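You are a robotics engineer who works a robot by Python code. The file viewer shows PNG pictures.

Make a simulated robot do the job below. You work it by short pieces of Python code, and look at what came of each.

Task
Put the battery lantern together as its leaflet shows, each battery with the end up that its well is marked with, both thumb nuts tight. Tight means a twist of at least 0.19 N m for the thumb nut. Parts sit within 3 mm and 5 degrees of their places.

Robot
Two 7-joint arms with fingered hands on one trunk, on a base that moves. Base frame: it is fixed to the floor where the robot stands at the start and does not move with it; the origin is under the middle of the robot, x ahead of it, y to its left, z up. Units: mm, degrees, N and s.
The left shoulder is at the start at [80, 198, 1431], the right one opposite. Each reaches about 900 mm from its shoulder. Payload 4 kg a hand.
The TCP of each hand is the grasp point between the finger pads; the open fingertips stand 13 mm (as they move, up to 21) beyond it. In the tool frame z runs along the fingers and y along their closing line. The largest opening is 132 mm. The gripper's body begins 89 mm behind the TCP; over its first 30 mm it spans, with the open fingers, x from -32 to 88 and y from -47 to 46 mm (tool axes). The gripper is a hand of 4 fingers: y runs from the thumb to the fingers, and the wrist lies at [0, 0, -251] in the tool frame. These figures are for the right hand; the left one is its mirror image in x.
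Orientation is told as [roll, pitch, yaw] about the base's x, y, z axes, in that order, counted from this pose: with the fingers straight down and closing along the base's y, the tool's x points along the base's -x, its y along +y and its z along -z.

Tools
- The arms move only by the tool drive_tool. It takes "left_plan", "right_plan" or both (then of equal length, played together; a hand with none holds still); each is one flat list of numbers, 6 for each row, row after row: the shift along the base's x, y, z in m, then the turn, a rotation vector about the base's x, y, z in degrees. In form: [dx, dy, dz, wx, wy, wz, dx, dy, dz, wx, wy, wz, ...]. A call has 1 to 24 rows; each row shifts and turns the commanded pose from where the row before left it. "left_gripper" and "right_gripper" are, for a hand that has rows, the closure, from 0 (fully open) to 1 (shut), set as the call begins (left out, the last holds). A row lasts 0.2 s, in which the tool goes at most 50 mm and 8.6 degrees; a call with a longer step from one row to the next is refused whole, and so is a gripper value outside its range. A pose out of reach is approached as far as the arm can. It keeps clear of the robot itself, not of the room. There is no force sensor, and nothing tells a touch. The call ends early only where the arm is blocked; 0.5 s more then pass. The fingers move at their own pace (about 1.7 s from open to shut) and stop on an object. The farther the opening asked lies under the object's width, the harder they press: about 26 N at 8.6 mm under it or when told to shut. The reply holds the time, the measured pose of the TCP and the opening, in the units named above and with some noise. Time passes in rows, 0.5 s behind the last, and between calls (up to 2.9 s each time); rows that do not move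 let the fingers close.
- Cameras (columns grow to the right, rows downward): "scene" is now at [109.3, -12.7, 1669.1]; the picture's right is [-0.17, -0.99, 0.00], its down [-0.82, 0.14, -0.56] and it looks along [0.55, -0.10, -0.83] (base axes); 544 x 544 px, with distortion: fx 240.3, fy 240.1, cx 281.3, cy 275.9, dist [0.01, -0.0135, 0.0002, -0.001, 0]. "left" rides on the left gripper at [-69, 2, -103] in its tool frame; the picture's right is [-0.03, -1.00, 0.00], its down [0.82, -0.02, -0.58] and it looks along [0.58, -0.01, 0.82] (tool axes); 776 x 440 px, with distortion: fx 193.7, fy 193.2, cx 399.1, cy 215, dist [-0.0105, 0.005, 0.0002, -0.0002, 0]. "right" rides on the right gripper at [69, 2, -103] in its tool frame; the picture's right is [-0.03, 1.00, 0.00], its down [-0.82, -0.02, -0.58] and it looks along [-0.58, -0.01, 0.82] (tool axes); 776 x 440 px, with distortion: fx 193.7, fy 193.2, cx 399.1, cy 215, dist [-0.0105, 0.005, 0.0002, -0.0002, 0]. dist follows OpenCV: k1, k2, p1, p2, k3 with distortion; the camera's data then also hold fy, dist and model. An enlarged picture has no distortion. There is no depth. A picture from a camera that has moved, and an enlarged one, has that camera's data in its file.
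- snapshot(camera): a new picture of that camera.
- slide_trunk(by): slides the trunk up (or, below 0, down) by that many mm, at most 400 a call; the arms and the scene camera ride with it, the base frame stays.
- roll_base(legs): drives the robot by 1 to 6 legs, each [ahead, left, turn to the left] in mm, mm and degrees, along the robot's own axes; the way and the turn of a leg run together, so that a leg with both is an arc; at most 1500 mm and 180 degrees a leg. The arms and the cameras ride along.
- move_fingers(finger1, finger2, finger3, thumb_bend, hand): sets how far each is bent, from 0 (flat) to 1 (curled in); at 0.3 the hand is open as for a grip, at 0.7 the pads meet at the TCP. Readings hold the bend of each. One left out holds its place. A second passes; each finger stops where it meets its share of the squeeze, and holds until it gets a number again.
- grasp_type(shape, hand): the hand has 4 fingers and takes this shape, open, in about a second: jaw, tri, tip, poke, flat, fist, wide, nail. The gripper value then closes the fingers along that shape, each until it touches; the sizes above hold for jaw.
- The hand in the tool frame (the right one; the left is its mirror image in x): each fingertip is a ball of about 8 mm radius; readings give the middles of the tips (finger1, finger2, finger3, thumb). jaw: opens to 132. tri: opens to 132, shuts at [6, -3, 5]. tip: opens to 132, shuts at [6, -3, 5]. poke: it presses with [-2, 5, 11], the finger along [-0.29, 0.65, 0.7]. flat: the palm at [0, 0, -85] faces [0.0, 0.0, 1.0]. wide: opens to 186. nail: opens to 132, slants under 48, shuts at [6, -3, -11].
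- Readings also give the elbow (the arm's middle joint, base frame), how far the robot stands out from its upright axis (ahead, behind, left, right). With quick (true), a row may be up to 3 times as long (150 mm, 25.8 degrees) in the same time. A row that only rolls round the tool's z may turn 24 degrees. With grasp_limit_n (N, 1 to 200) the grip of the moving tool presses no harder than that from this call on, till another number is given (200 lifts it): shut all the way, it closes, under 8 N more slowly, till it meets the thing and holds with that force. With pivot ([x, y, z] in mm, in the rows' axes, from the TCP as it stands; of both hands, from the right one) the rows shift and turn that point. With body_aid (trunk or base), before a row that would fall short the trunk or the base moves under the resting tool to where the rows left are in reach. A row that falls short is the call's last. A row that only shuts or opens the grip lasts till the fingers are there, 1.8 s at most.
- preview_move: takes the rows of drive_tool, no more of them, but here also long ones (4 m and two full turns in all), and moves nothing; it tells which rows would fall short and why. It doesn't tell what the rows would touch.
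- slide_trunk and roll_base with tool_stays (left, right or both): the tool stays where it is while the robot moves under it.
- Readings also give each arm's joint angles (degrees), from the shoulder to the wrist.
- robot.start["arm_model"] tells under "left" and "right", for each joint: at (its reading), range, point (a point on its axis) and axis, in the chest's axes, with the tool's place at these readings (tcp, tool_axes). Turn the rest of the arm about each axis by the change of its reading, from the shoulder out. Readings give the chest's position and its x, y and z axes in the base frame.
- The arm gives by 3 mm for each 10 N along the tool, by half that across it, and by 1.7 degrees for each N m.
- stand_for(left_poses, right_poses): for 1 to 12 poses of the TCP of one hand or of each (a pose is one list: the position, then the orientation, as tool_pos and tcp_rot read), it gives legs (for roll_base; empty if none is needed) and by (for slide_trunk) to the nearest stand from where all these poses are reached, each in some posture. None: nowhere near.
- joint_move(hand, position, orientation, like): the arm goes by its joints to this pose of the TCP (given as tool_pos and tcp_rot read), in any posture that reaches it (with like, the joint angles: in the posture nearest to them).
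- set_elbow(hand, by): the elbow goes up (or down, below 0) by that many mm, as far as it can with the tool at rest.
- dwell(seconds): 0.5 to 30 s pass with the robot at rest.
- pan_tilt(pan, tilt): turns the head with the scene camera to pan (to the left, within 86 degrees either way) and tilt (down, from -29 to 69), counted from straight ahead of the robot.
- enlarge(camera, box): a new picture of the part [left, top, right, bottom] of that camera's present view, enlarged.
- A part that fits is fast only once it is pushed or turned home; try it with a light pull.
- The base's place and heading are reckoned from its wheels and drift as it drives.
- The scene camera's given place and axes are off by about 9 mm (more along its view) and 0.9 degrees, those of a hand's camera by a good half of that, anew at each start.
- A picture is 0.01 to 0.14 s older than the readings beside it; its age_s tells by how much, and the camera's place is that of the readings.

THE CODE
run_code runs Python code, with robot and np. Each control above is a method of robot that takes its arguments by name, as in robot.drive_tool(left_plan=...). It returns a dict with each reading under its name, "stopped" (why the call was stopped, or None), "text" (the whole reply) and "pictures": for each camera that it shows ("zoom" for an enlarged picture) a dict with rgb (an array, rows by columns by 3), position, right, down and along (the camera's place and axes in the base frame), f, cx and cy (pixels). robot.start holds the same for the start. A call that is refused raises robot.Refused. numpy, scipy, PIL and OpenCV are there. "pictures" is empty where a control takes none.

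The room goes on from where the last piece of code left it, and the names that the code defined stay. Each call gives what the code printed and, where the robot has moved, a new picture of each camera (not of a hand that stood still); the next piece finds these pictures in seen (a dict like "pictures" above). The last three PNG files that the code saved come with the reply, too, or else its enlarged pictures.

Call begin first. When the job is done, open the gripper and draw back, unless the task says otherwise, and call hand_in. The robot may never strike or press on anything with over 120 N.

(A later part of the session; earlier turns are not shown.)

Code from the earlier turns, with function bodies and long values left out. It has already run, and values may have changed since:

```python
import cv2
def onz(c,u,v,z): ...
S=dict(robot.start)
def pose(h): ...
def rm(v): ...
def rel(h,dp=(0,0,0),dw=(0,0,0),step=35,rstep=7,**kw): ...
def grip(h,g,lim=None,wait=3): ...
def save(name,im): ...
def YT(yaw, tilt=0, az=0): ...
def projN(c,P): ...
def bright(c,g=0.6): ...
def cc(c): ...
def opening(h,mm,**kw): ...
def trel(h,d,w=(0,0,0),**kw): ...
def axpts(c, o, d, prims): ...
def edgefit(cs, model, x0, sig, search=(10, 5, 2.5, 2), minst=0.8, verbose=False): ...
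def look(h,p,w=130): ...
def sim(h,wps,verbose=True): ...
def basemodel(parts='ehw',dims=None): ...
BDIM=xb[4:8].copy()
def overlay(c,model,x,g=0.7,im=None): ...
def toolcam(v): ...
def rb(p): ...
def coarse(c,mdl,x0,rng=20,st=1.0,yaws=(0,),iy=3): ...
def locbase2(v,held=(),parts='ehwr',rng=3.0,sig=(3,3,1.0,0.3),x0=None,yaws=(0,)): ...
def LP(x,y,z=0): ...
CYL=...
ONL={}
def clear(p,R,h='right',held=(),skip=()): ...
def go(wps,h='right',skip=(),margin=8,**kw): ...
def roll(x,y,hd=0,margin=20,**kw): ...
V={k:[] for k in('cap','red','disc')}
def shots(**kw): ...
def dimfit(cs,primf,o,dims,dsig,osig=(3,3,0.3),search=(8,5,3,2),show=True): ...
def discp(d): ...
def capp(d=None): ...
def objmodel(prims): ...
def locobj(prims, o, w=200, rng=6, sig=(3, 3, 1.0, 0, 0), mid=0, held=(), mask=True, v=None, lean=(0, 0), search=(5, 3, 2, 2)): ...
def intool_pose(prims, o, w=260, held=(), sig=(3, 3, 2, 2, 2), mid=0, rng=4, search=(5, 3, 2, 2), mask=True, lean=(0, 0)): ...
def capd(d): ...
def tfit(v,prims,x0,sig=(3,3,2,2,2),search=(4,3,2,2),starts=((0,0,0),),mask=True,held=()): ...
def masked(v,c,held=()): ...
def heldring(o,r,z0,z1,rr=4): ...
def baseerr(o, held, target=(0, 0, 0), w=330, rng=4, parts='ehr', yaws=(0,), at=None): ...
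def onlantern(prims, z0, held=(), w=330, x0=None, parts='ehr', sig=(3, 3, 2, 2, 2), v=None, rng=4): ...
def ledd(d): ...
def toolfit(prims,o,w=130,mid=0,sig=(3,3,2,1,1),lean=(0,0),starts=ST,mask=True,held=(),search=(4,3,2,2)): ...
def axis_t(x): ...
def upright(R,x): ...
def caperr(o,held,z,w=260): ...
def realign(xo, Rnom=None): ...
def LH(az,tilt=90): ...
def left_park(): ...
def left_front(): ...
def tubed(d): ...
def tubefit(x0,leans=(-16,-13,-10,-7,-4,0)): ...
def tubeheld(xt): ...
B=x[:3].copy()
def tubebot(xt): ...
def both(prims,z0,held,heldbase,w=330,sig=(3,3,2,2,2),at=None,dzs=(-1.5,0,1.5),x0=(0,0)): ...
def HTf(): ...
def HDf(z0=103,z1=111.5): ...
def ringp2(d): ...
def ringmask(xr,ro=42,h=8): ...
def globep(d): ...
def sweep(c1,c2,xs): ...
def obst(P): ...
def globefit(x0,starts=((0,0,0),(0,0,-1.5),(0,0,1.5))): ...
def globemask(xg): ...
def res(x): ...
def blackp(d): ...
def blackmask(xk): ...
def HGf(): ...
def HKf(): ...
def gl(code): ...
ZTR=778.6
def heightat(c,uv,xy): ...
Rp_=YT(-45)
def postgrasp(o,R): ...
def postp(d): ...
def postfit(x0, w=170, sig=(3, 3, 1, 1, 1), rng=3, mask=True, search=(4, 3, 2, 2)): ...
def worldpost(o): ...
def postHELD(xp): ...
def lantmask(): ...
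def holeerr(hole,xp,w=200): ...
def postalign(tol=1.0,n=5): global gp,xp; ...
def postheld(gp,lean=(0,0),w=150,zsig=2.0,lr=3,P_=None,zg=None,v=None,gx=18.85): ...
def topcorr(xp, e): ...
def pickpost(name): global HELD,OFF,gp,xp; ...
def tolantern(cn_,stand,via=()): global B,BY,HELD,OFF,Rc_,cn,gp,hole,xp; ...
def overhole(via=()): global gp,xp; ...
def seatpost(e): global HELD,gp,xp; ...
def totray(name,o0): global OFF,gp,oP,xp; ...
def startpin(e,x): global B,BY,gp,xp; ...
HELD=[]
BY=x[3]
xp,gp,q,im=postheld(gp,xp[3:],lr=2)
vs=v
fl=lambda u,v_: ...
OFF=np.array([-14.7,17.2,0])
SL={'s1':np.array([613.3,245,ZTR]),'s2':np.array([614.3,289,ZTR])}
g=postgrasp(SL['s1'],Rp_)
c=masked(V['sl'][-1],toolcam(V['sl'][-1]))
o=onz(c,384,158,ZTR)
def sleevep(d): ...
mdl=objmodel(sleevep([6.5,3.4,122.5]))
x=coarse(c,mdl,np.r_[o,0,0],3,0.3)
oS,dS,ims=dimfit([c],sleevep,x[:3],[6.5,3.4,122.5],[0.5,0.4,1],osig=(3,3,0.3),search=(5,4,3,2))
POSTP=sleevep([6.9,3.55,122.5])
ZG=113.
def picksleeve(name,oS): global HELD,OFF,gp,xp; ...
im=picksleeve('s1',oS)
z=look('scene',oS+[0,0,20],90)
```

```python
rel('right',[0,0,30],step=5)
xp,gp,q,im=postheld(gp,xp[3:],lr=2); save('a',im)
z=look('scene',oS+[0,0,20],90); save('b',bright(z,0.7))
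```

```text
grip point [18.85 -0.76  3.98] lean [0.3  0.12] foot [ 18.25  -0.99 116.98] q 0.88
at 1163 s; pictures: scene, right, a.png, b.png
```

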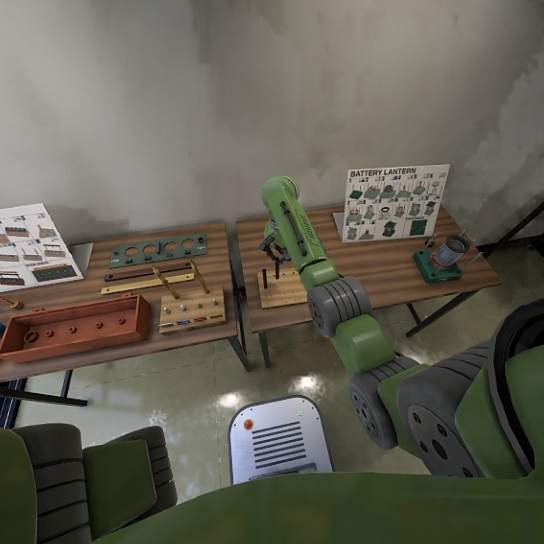

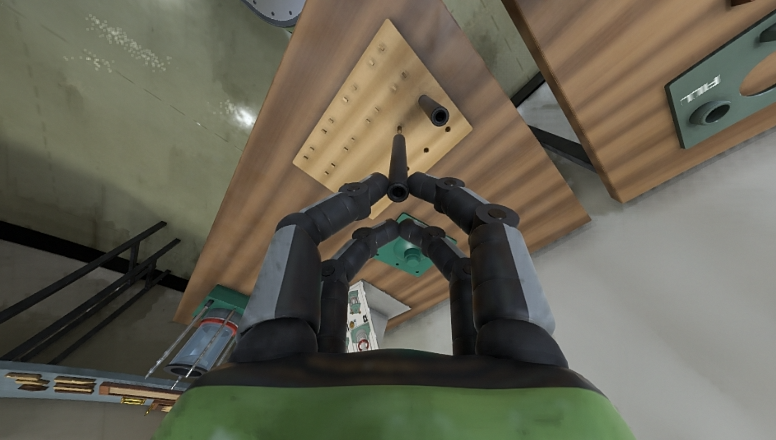

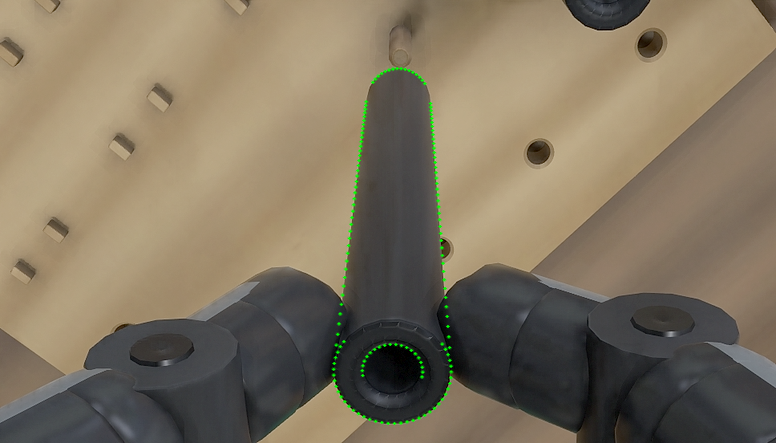

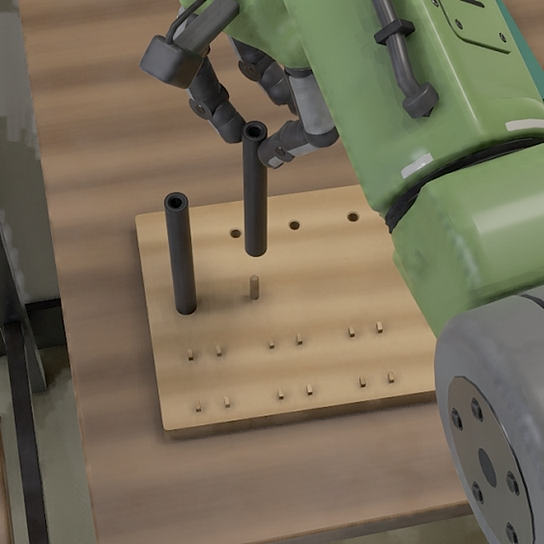

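```python
CYL['s1']=(CYL['s1'][0],3,810)
def sleeveHELD(xp): a=axis_t(xp); return [(xp[:3]+a*6,xp[:3]+a*116,7)]
HELD=sleeveHELD(xp)
def sleevetolantern(stand):
    global B,BY,OFF
    p,R=pose('right')
    go([(p+[5,-25,40],R),(rb([580,-170,0])*[1,1,0]+[0,0,1100],YT(-70))],step=25)
    roll(*stand); OFF=np.array([-2,6.,0])
    p,R=pose('right'); go([([B[0]+5,B[1]+25,1105],YT(-90))],step=25)
    v=look('right',B+[0,0,30],240); a=axis_t(xp)
    x,q,c,mdl=locbase2(v,lantmask()+[('cyl',xp[:3],xp[:3]+a*125,7.5)],parts='er',rng=16,yaws=(-1.5,0,1.5),sig=(3,3,1.,0.5)); print('base',x,q); return x,q,overlay(c,mdl,x)
x,q,im=sleevetolantern((10,-130)); save('a',im)
```

```text
clear [(34.7, 's1'), (36.7, 's2'), (66.5, 'tray'), (83.7, 'table')]
right pos [618.7, 159.3, 1101.8] rot [-0.2, 0.0, -69.7] open 7.3 q [-2.4, 16.0, 84.9, 12.1, 61.1, -149.0, 43.9] t 1165.9 stopped None
robot [11.4, -140.2, 0.5] [7.9, -135.3, 1361.1] None
clear [(48.4, 'rod+1'), (67.1, 'black'), (71.2, 'post-11'), (72.2, 'globe')]
right pos [601.9, -403.9, 1106.5] rot [0.2, 0.0, -90.0] open 7.3 q [8.1, 21.9, 78.8, 12.0, 59.7, -147.2, 52.1] t 1170.5 stopped None
base [ 594.05 -427.59  796.     -2.3 ] 0.465
at 1170 s; pictures: scene, right, left, a.png
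```

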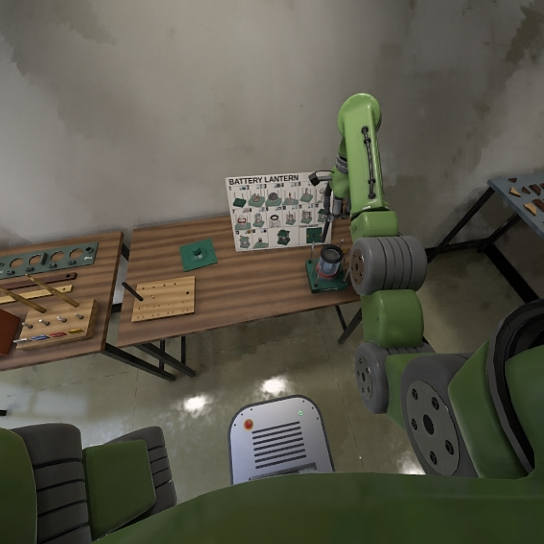

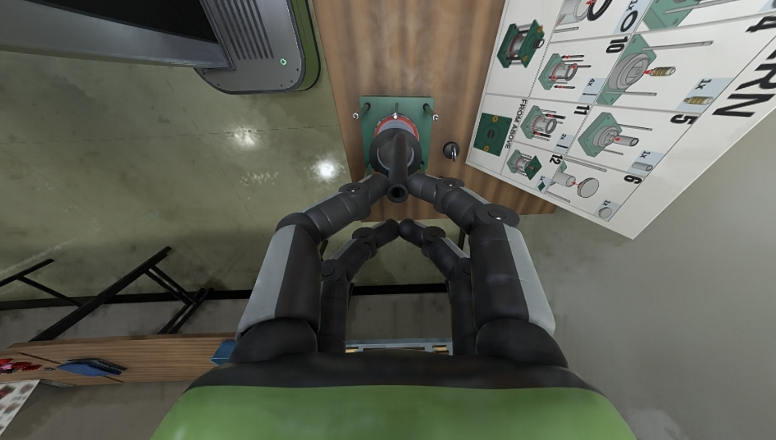

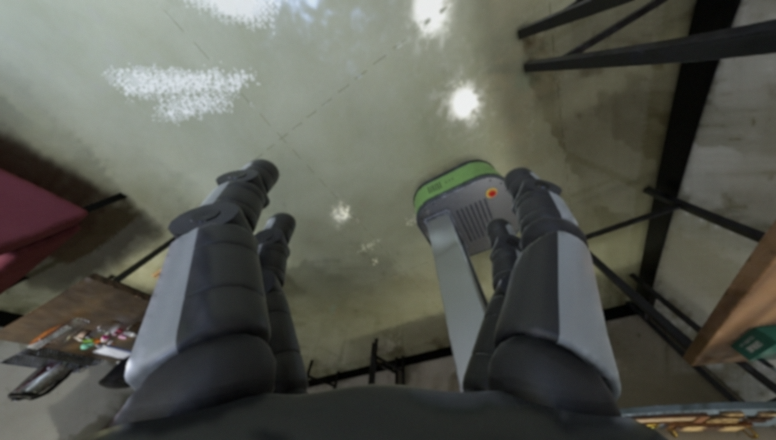

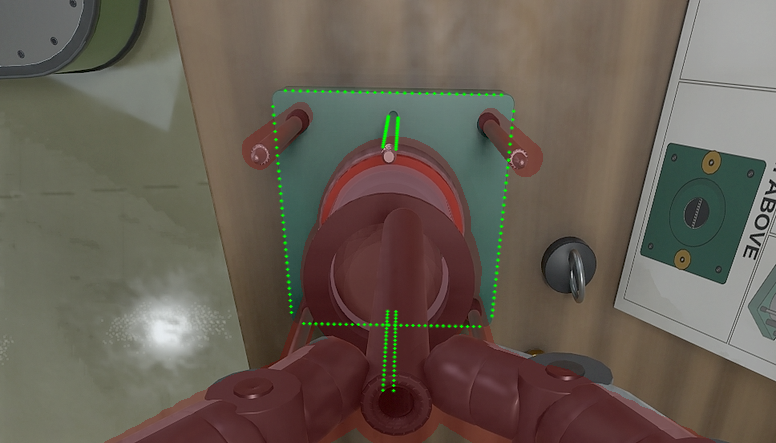

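```python
B[:2]=x[:2]; BY=x[3]
rod=np.array([0,-58.16,142.7]); Rc_=YT(BY-90)
go([(postgrasp(LP(*(rod+[0,0,45])),Rc_),Rc_),(postgrasp(LP(*(rod+[0,0,36])),Rc_),Rc_)],fix=1)
def topmodel(c,x):
    Rz=rm([0,0,x[3]]); L=lambda *a: x[:3]+Rz@np.array(a,float); up=[0,0,1]; out=[basemodel('e',BDIM)(c,x)]
    out.append(axpts(c,L(0.04,-0.6,0),up,[('c',123.4,41,-180,180,60),('c',123.4,29,-180,180,50)]))
    for sx in(1,-1):
        out.append(axpts(c,L(0,58.16*sx,0),up,[('s',40,125,3.0,14),('c',141.3,2.95,80,280,16),('c',142.7,1.9,-180,180,14)]))
        for sy in(1,-1): out.append(axpts(c,L(55.2*sx,55.2*sy,0),up,[('s',25,115,3.95,14),('c',122.5,3.95,-100,100,10)]))
    return np.vstack([o[0] for o in out]),np.vstack([o[1] for o in out])
def loctop(held,w=200,at=None,rng=3,sig=(3,3,0.7,0.3),model=None):
    model=topmodel if model is None else model
    v=look('right',LP(0,rod[1]*0.4,100) if at is None else at,w); c=masked(v,toolcam(v),held)
    x=coarse(c,model,np.r_[B,BY],rng,0.4); x,q=edgefit([c],model,x,sig,search=(4,3,2,2)); return x,q,v,overlay(c,model,x)
def roderr(xp):
    a=axis_t(xp); x,q,v,im=loctop([('cyl',xp[:3],xp[:3]+a*125,7.3)]); p,R=v['tool']
    e=x[:3]+rm([0,0,x[3]])@rod-(p+R@xp[:3]); print('lantern',x,'q %.2f'%q,'foot->rod',e,'axis',R@a); return e,x,im
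xp,gp,q,im=postheld(gp,xp[3:],lr=2); save('a',im)
e,x,im=roderr(xp); save('b',im)
```

```text
clear [(36.7, 'rod-1'), (54.0, 'rod+1'), (57.1, 'black'), (62.9, 'globe')]
right pos [591.5, -504.7, 1093.9] rot [0.3, 0.0, -92.6] open 7.3 q [19.2, 24.6, 73.0, 13.9, 57.7, -144.7, 41.5] t 1173.3 stopped None
grip point [18.85 -0.8   3.24] lean [ 0.25 -0.14] foot [ 18.36  -0.53 116.24] q 0.82
lantern [ 595.39 -426.81  794.73   -2.39] q 0.53 foot->rod [  0.56   1.44 -40.23] axis [-0.01  0.    1.  ]
at 1173 s; pictures: scene, right, a.png, b.png
```

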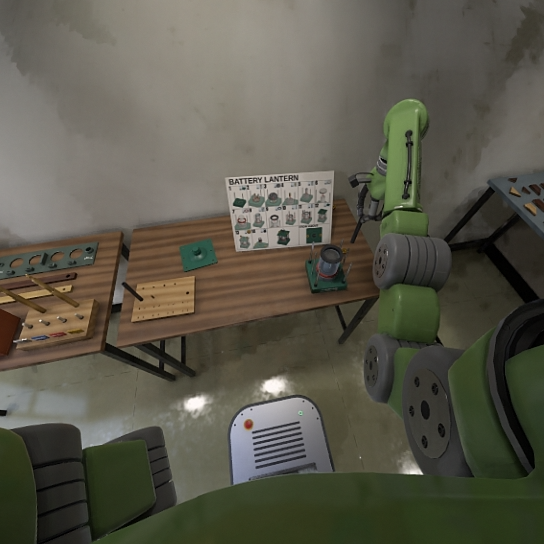

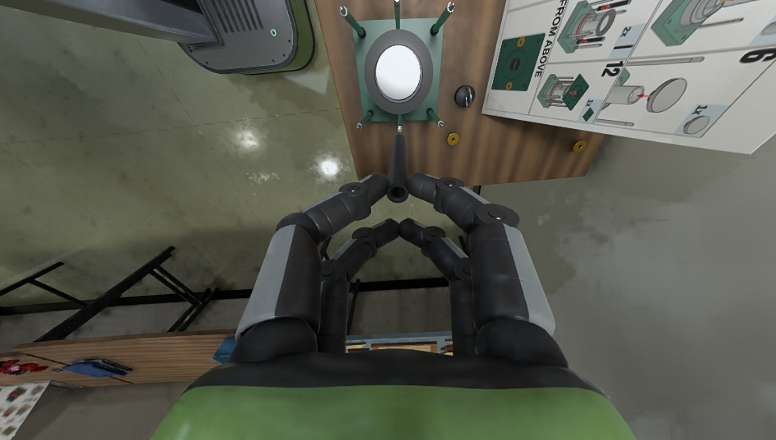

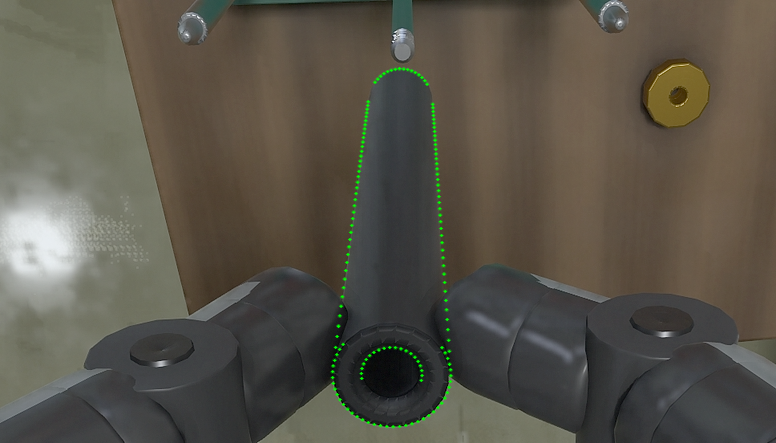

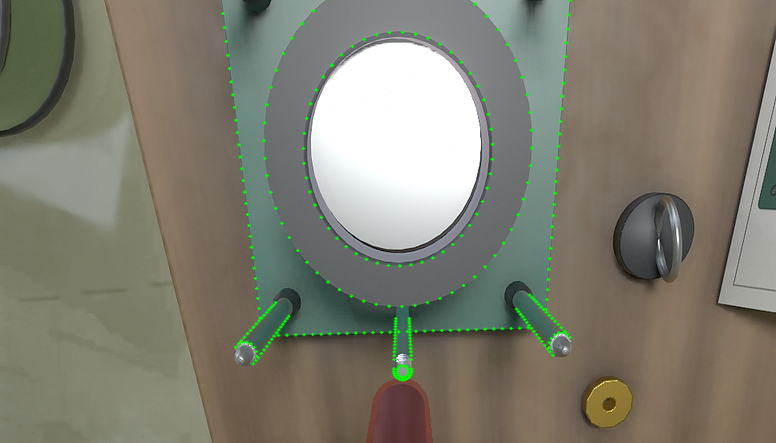

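```python
B[:2]=x[:2]; BY=x[3]
v=look('right',LP(*rod),130); c=toolcam(v); im=overlay(masked(v,c),topmodel,x,0.8)
u=projN(c,(x[:3]+rm([0,0,x[3]])@rod)[None])[0]; print(u)
u0,v0=int(u[0]),int(u[1]); crop=lambda I: cv2.resize(np.ascontiguousarray(I[v0-50:v0+50,u0-50:u0+50]),None,fx=4,fy=4,interpolation=cv2.INTER_CUBIC)
save('a',np.hstack([crop(im),crop(bright(v,0.8))])); print(c['f']/np.linalg.norm(c['position']-LP(*rod)))
```

```text
[398.07 244.5 ]
4.267306158661985
at 1173 s; pictures: a.png
```

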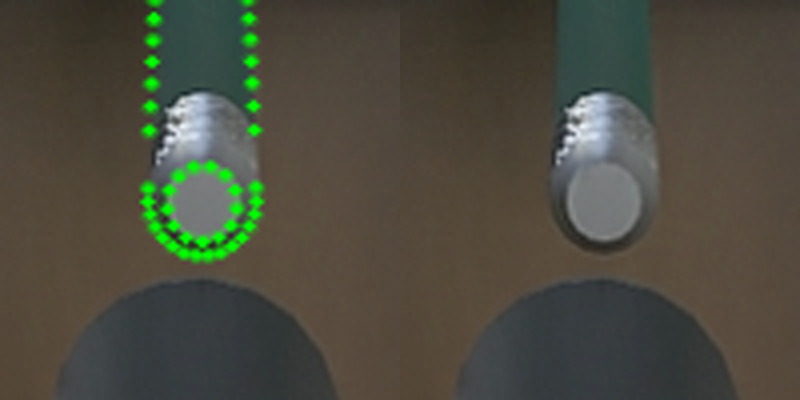

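```python
def startsleeve(e):
    global xp,gp
    rel('right',[e[0],e[1],e[2]+4.5],step=8)
    for i in range(7):
        xp,gp,q,im=postheld(gp,xp[3:],lr=1.5); e,x,im2=roderr(xp)
        if np.linalg.norm(e[:2])<0.8: break
        rel('right',[e[0]*0.6,e[1]*0.6,0])
    else: save('a',im2); return e,False
    z0=gp[2]
    rel('right',[e[0]*0.5,e[1]*0.5,e[2]-5],step=3)
    xp,gp,q,im=postheld(gp,xp[3:],lr=1.5); e,x,im2=roderr(xp); save('a',im); save('b',im2)
    return e,(e[2]>3.5 and np.linalg.norm(e[:2])<1.2 and gp[2]>z0-0.6)
e,ok=startsleeve(e); print(ok)
```

```text
grip point [18.85 -0.9   3.16] lean [ 0.04 -0.31] foot [ 18.77  -0.28 116.16] q 0.80
lantern [ 594.35 -426.79  794.96   -2.34] q 0.49 foot->rod [-0.07 -0.55 -2.89] axis [-0.01  0.    1.  ]
grip point [18.85 -0.91  3.16] lean [-0.28 -0.27] foot [ 19.4   -0.37 116.16] q 0.78
lantern [ 595.5  -426.34  794.86   -2.39] q 0.47 foot->rod [ 0.16 -0.72  3.72] axis [-0.01 -0.    1.  ]
True
at 1176 s; pictures: scene, right, a.png, b.png
```

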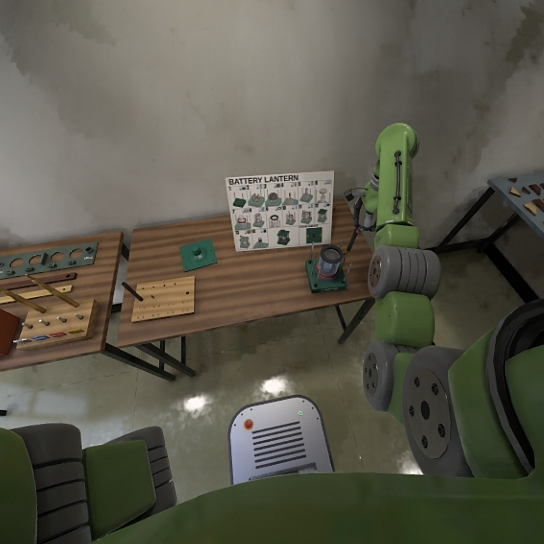

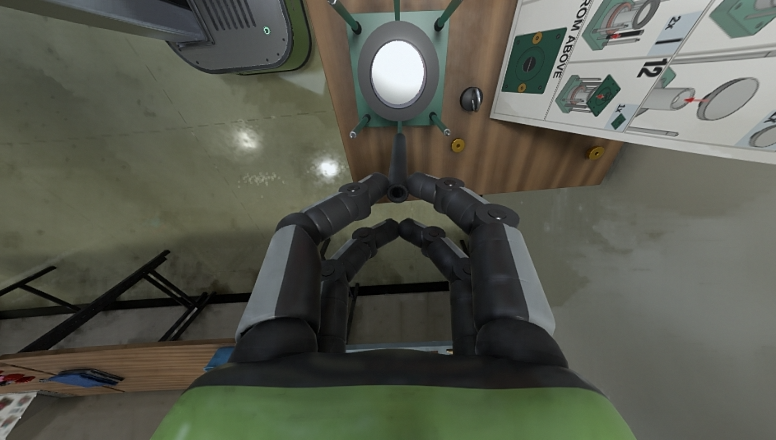

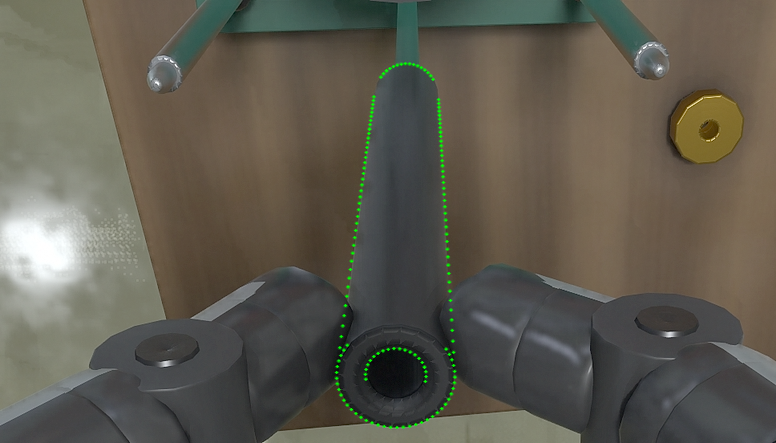

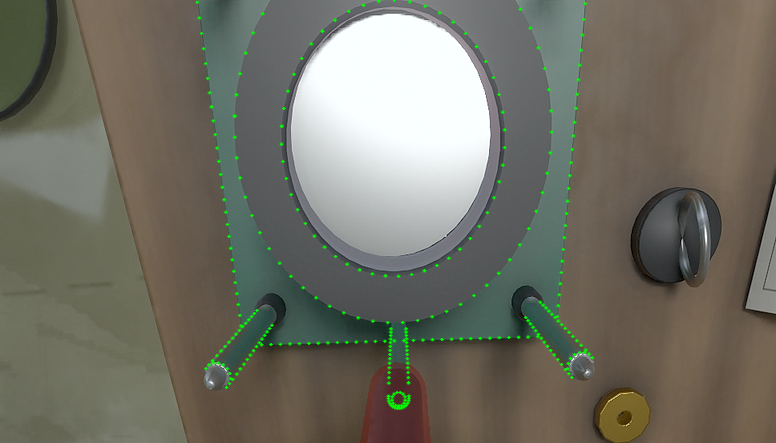

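```python
def slidesleeve(e,stages):
    global xp,gp,B,BY
    z0=gp[2]
    for tgt in stages:
        p,R=pose('right'); d=e[:2]-ZG*(R@axis_t(xp))[:2]; print('top corr',d)
        rel('right',[d[0]*0.8,d[1]*0.8,-(tgt-e[2])],step=6)
        xp,gp,q,im=postheld(gp,xp[3:],lr=0.7)
        a=axis_t(xp); x,q2,v,im2=loctop([('cyl',xp[:3],xp[:3]+a*125,7.3)],w=260,at=LP(0,rod[1]*0.7,100),sig=(3,3,1,0.3)); p,R=v['tool']
        e=x[:3]+rm([0,0,x[3]])@rod-(p+R@xp[:3]); print('lantern',x,'q %.2f'%q2,'foot->rod',e); save('a',im); save('b',im2)
        if gp[2]<z0-1.2 or abs(e[2]-tgt)>3: print('check'); break
    return e
e=slidesleeve(e,[14,35,65,95])
```

```text
top corr [ 1.32 -0.22]
grip point [18.85 -0.95  3.19] lean [-0.88 -0.33] foot [ 20.59  -0.29 116.18] q 0.79
lantern [ 594.27 -426.1   794.06   -2.36] q 0.45 foot->rod [-0.09 -0.79 15.1 ]
top corr [0.83 1.11]
grip point [18.85 -0.96  3.1 ] lean [-0.57  0.07] foot [ 19.98  -1.09 116.1 ] q 0.79
lantern [ 594.07 -427.06  794.58   -2.53] q 0.43 foot->rod [-0.75 -1.37 33.98]
top corr [-0.83 -0.23]
grip point [18.85 -0.96  2.95] lean [-0.09  0.07] foot [ 19.03  -1.1  115.95] q 0.76
lantern [ 594.4  -425.21  795.03   -2.53] q 0.37 foot->rod [-0.07 -0.48 64.68]
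top corr [-0.2  -0.29]
grip point [18.85 -0.93  3.09] lean [ 0.49 -0.05] foot [ 17.88  -0.83 116.08] q 0.69
lantern [ 595.21 -426.16  794.74   -2.5 ] q 0.32 foot->rod [-0.15  0.13 95.62]
at 1183 s; pictures: scene, right, a.png, b.png
```

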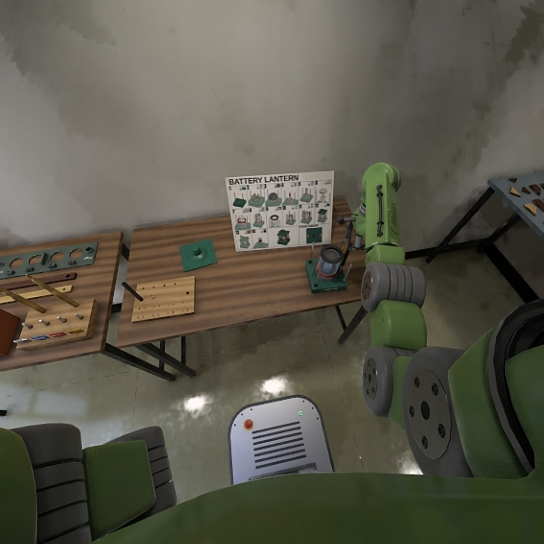

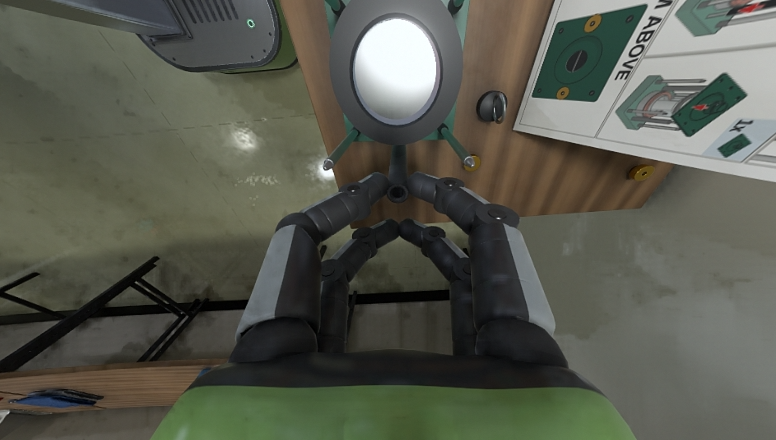

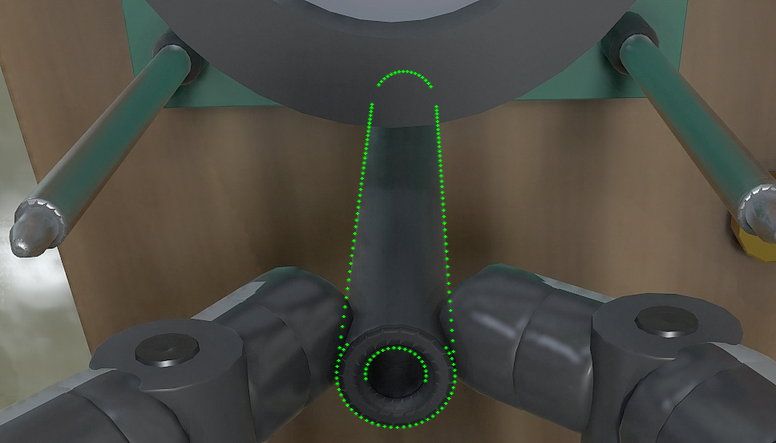

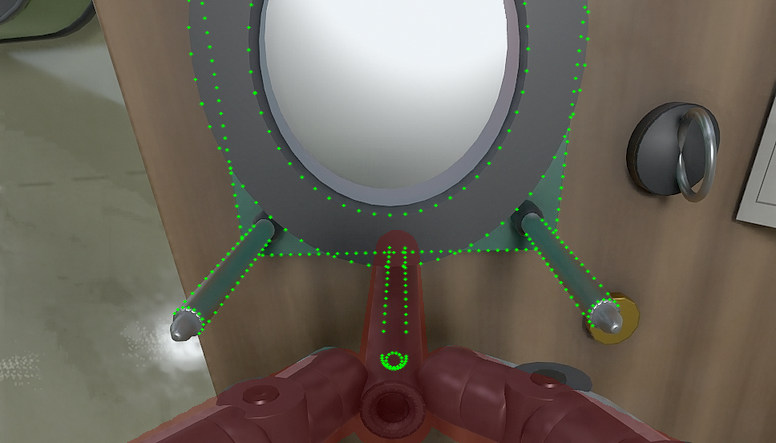

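```python
p,R=pose('right'); sv=S['right_fingertips']; S['right_fingertips']=[[18,19,5],[-18,19,5],[-18,-19,5],[18,-19,5]]
print(clear(p-[0,0,143-e[2]],R)[:6]); S['right_fingertips']=sv
e=slidesleeve(e,[120,138])
```

```text
[(4.2, 'post1-1'), (5.4, 'post-1-1'), (7.0, 'rod-1'), (11.1, 'black'), (14.6, 'globe'), (25.1, 'disc')]
top corr [-0.09 -0.84]
grip point [18.85 -0.8   4.33] lean [0.9  0.33] foot [ 17.07  -1.44 117.31] q 0.61
lantern [ 595.32 -425.69  795.94   -2.55] q 0.28 foot->rod [  0.56   1.39 121.74]
top corr [-0.16 -0.36]
grip point [18.85 -0.8   3.46] lean [1.47 0.29] foot [ 15.96  -1.38 116.42] q 0.49
lantern [ 594.41 -426.64  795.31   -2.45] q 0.28 foot->rod [  0.46   2.25 137.54]
at 1186 s; pictures: scene, right, a.png, b.png
```

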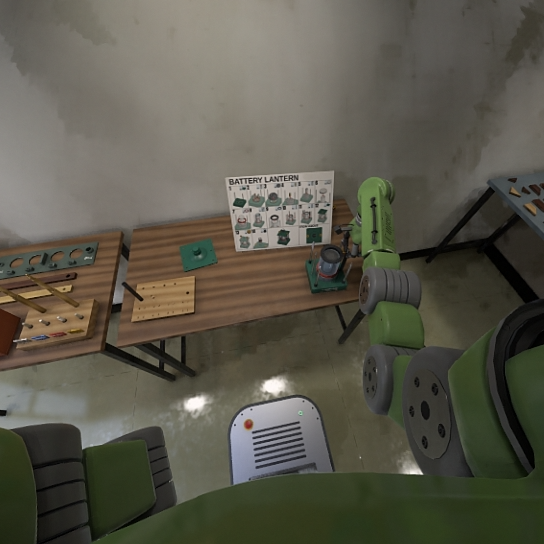

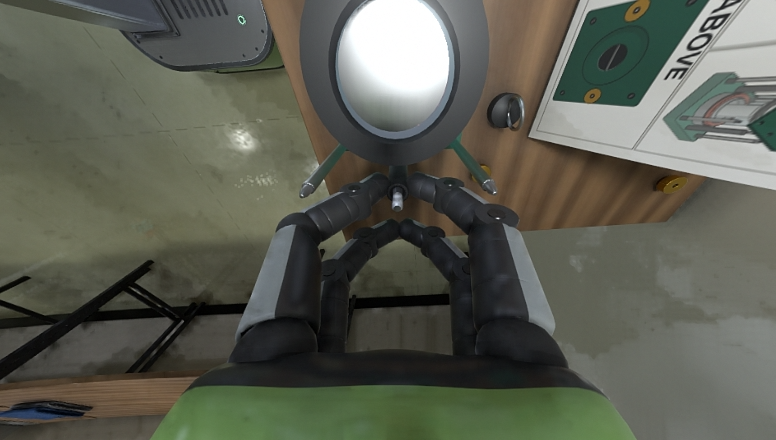

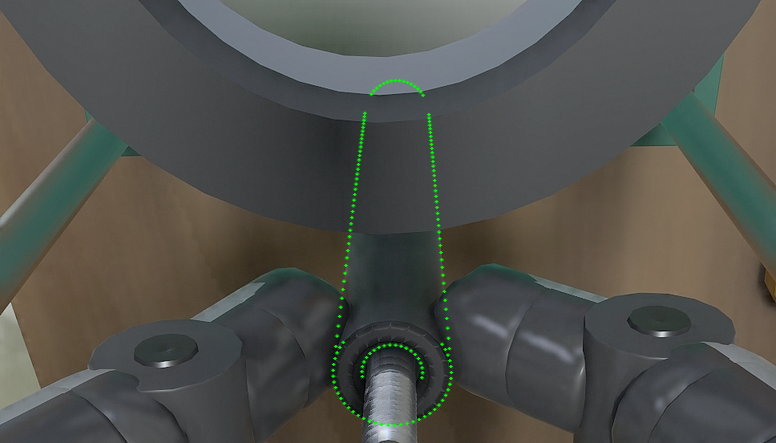

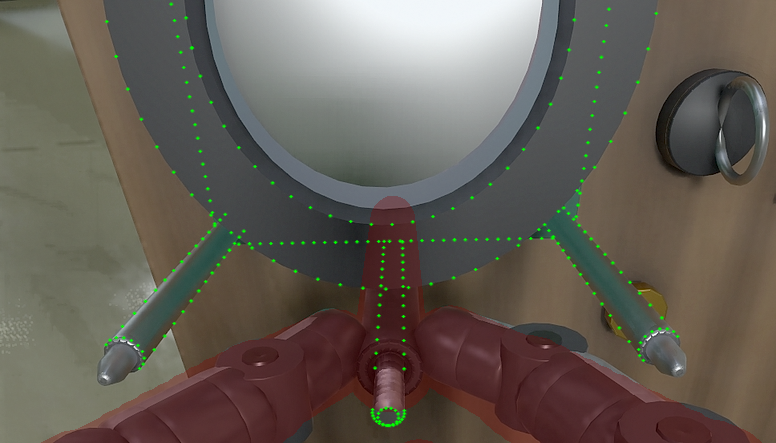

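```python
rel('right',[0,0,-5.5],step=2)
p,R=pose('right'); print(p[2]-B[2])
opening('right',20); HELD=[]
ONL['sleeve-1']=(0,-58.16,7,123)
v=look('right',LP(0,-58,120),200); save('a',bright(v,0.7))
rel('right',[0,0,50],step=10)
v=look('right',LP(0,-58,120),200); save('b',bright(v,0.7))
```

```text
118.0
open 20.8 tips [[17.5, 18.1, 5.1], [-17.7, 18.8, 4.0], [-18.5, -18.2, 5.8], [18.9, -17.4, 4.9]] [0.64, 0.64, 0.64, 0.63]
at 1191 s; pictures: scene, right, a.png, b.png
```

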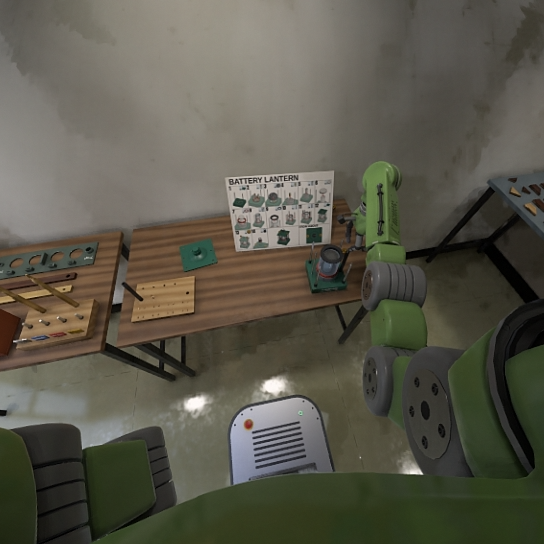

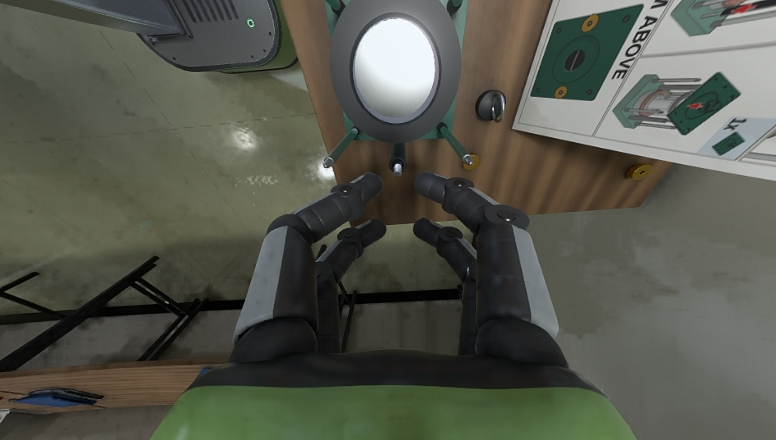

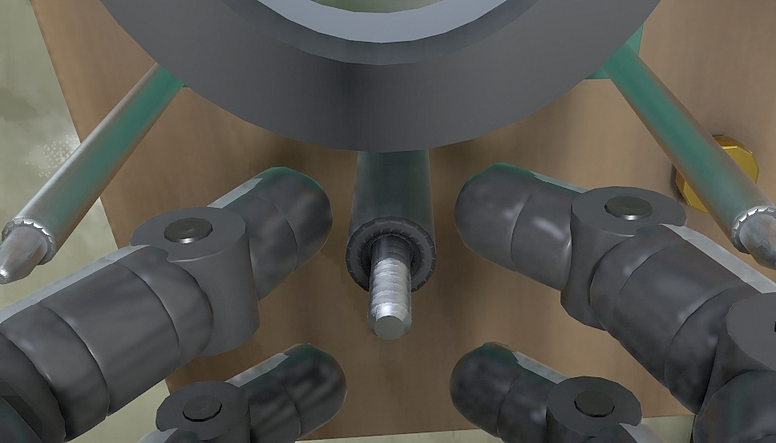

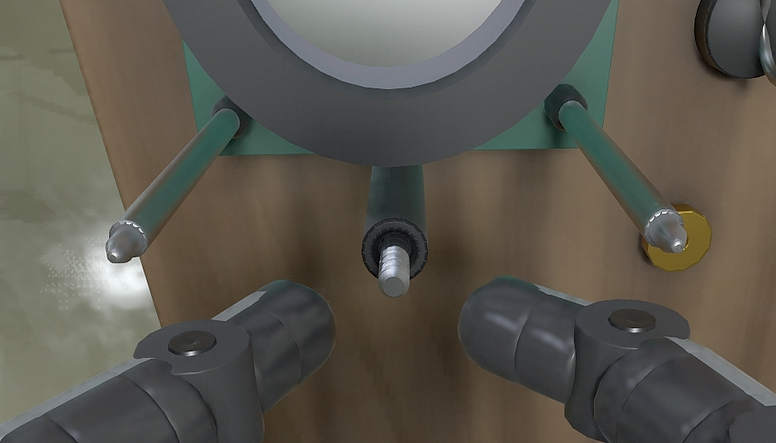

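```python
p,R=pose('right')
go([(p*[1,1,0]+[0,0,1010],R),(rb([585,-170,0])*[1,1,0]+[0,0,1010],Rp_)],step=30)
opening('right',27)
roll(40,345); OFF=np.array([-18.8,15.4,0])
o2=np.r_[np.array(CYL['s2'][0])+OFF[:2],ZTR]
g=postgrasp(o2,Rp_)
go([(g+[0,0,70],Rp_),(g+[0,0,43],Rp_)],fix=1)
x,q,im=locobj(POSTP,o2,w=140,mid=70,rng=12,sig=(3,3,0.3,0.3,0.3)); oS=x[:3].copy(); save('a',im)
```

```text
clear [(22.1, 'rod-1'), (38.6, 'post1-1'), (38.9, 'sleeve-1'), (40.7, 'post-1-1')]
right pos [594.0, -308.0, 1010.0] rot [-0.3, 0.0, -45.0] open 20.8 q [-2.6, 11.0, 70.7, 25.2, 51.1, -136.3, 9.4] t 1193.9 stopped None
open 26.8 tips [[18.6, 20.9, 4.7], [-18.3, 21.8, 5.6], [-18.1, -21.0, 6.1], [19.1, -20.7, 4.7]] [0.62, 0.62, 0.62, 0.62]
robot [38.8, 340.0, 0.2] [38.9, 340.8, 1362.9] None
clear [(27.5, 's2'), (115.6, 's1'), (143.2, 'lstuff'), (147.2, 'tray')]
right pos [622.5, 273.4, 939.3] rot [-0.1, -0.2, -44.7] open 26.8 q [-14.1, 13.8, 59.1, 24.4, 40.9, -120.1, 10.2] t 1202.5 stopped None
obj [607.82 283.03 778.36  -0.09   0.09] q 0.99 in tool [ 17.77  -3.2  160.88]
at 1203 s; pictures: scene, right, left, a.png
```

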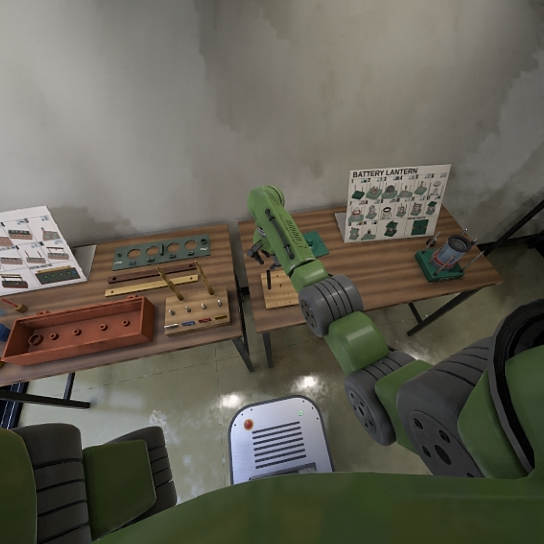

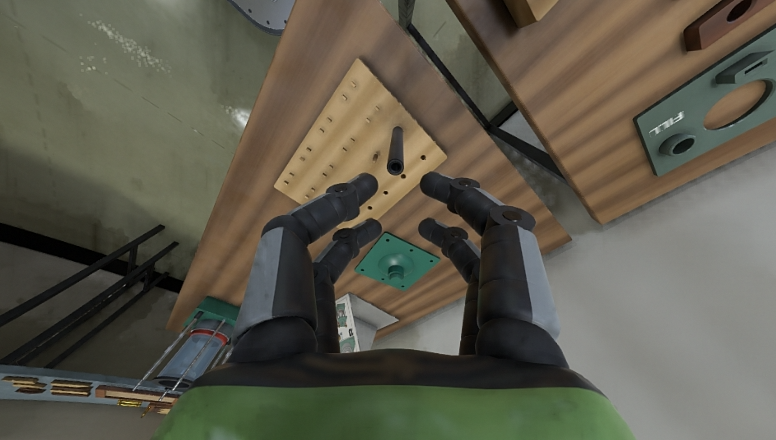

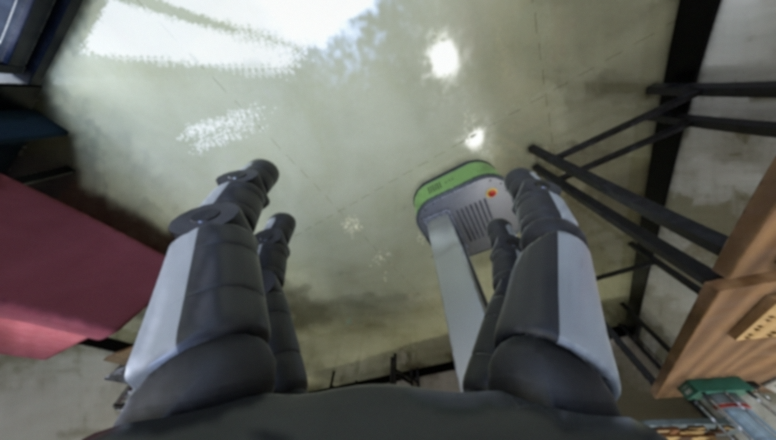

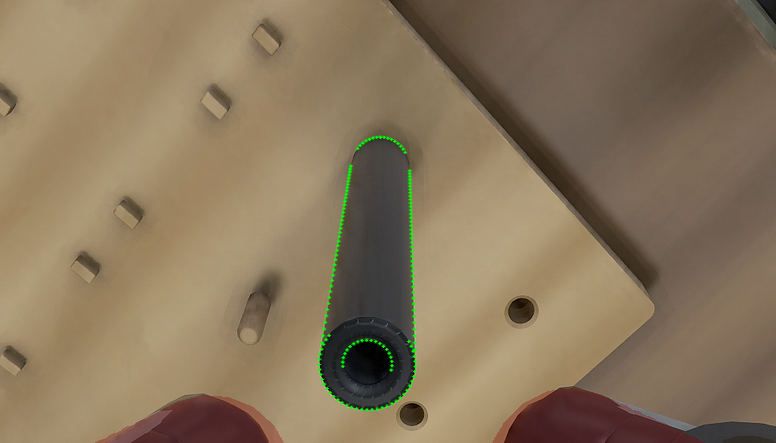

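```python
im=picksleeve('s2',oS); save('b',im)
rel('right',[0,0,25],step=5)
xp,gp,q,im=postheld(gp,xp[3:],lr=2); save('a',im)
CYL['s2']=(CYL['s2'][0],3,810); HELD=sleeveHELD(xp)
```

```text
OFF [-21.18  11.03   0.  ]
clear [(72.5, 's1'), (103.9, 'tray'), (121.1, 'table'), (134.0, 'lstuff')]
right pos [620.7, 270.0, 896.7] rot [-0.3, 0.0, -44.9] open 26.8 q [-13.7, 14.1, 53.1, 25.3, 37.1, -113.1, 6.3] t 1204.9 stopped None
grip point [19.03  1.02  5.46] lean [ 0.06 -0.21] foot [ 18.9    1.44 118.46] q 0.96
grip point [19.25 -0.02  4.96] lean [ 0.04 -0.21] foot [ 19.17   0.39 117.96] q 0.94
open 18.8 tips [[18.2, 16.9, 5.5], [-18.1, 16.6, 5.5], [-17.9, -17.0, 4.8], [19.4, -17.8, 5.0]] [0.64, 0.64, 0.65, 0.64]
open 6.7 tips [[17.8, 12.2, 4.9], [-17.9, 6.0, 5.2], [-18.3, -6.2, 4.2], [18.8, -13.0, 5.1]] [0.67, 0.71, 0.71, 0.67]
grip point [18.85 -0.    3.51] lean [-0.04 -0.33] foot [ 18.92   0.66 116.51] q 0.88
grip point [18.85  0.    3.47] lean [ 0.06 -0.28] foot [ 18.74   0.56 116.47] q 0.87
grip point [18.85 -0.01  3.41] lean [-0.12 -0.27] foot [ 19.09   0.51 116.41] q 0.86
[[17.8, 12.2, 4.9], [-17.9, 6.0, 5.2], [-18.3, -6.2, 4.2], [18.8, -13.0, 5.1]]
grip point [18.85 -0.02  3.24] lean [-0.08 -0.22] foot [ 19.01   0.41 116.24] q 0.87
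at 1213 s; pictures: scene, right, b.png, a.png
```

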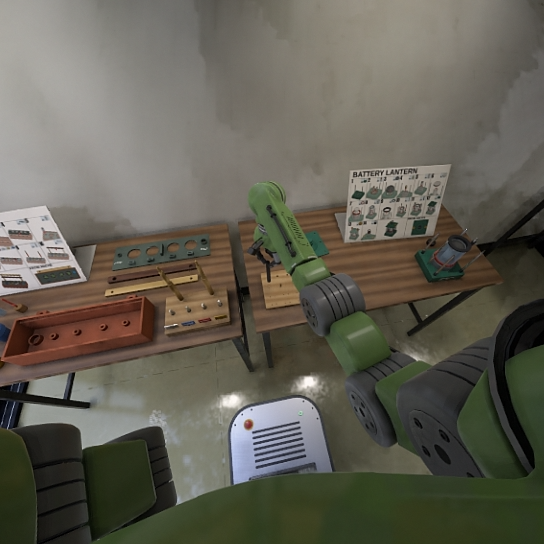

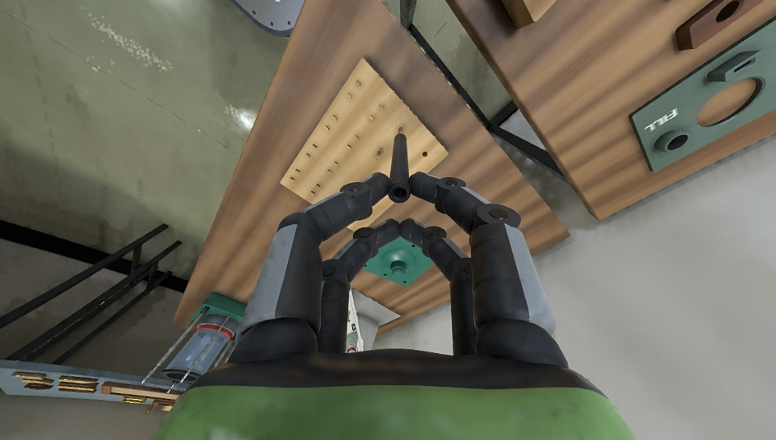

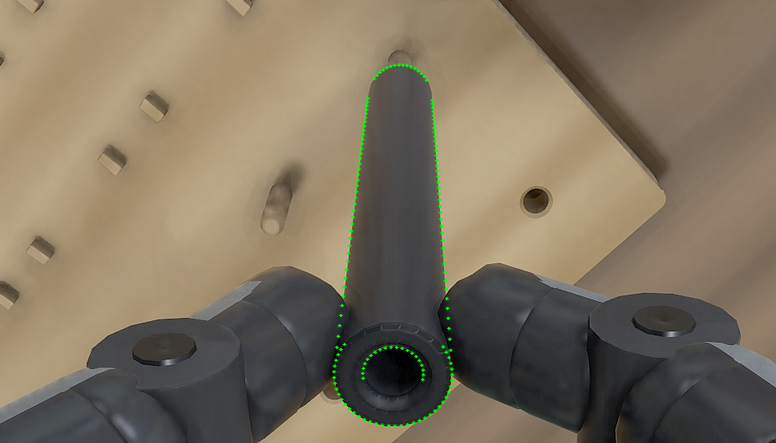

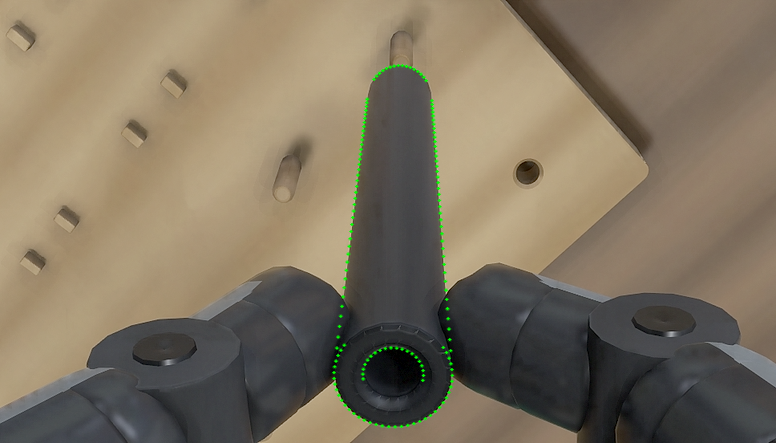

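```python
x,q,im=sleevetolantern((10,-130)); save('c',im)
if q>0.3:
    B[:2]=x[:2]; BY=x[3]
    rod=np.array([0,58.16,142.7]); Rc_=YT(BY+90); p,R=pose('right'); pe=postgrasp(LP(*(rod+[0,0,45])),Rc_)
    wps=[(p+(pe-p)/3,YT(-30)),(p+(pe-p)*2/3,YT(30)),(pe,Rc_),(postgrasp(LP(*(rod+[0,0,36])),Rc_),Rc_)]
    print(sim('right',wps,False)); go(wps,fix=1)
    xp,gp,q,im=postheld(gp,xp[3:],lr=2); save('a',im)
    e,x,im=roderr(xp); save('b',im)
```

```text
clear [(32.3, 's2'), (47.4, 's1'), (64.3, 'tray'), (81.5, 'table')]
right pos [620.6, 170.8, 1098.3] rot [-0.1, -0.1, -70.0] open 6.8 q [-2.7, 16.6, 85.1, 10.5, 59.0, -146.6, 42.1] t 1216.0 stopped None
robot [4.1, -120.8, 0.2] [9.0, -122.9, 1361.7] None
clear [(48.8, 'rod+1'), (67.8, 'black'), (73.0, 'globe'), (73.3, 'post11')]
right pos [600.2, -401.3, 1105.6] rot [0.1, 0.0, -90.2] open 5.2 q [9.3, 22.4, 79.4, 10.0, 58.3, -145.6, 49.3] t 1221.2 stopped None
base [ 594.79 -429.59  795.75   -2.57] 0.44
{'dmin': 513, 'dmax': 520, 'J2min': 20, 'J6min': 147, 'J7': (-108, 42), 'err': np.float64(0.0)}
clear [(37.5, 'rod+1'), (57.6, 'black'), (63.4, 'globe'), (64.2, 'post-11')]
right pos [598.8, -353.3, 1093.1] rot [0.0, 0.1, 87.5] open 5.2 q [3.9, 16.2, 72.5, 24.3, 60.6, -148.6, -120.7] t 1231.2 stopped None
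grip point [18.85 -0.23  3.66] lean [ 1.04 -1.11] foot [ 16.8    1.96 116.62] q 0.62
lantern [ 596.57 -431.26  794.98   -2.37] q 0.54 foot->rod [  2.87  -2.94 -38.84] axis [ 0.02 -0.02  1.  ]
at 1231 s; pictures: scene, right, left, c.png, a.png, b.png
```

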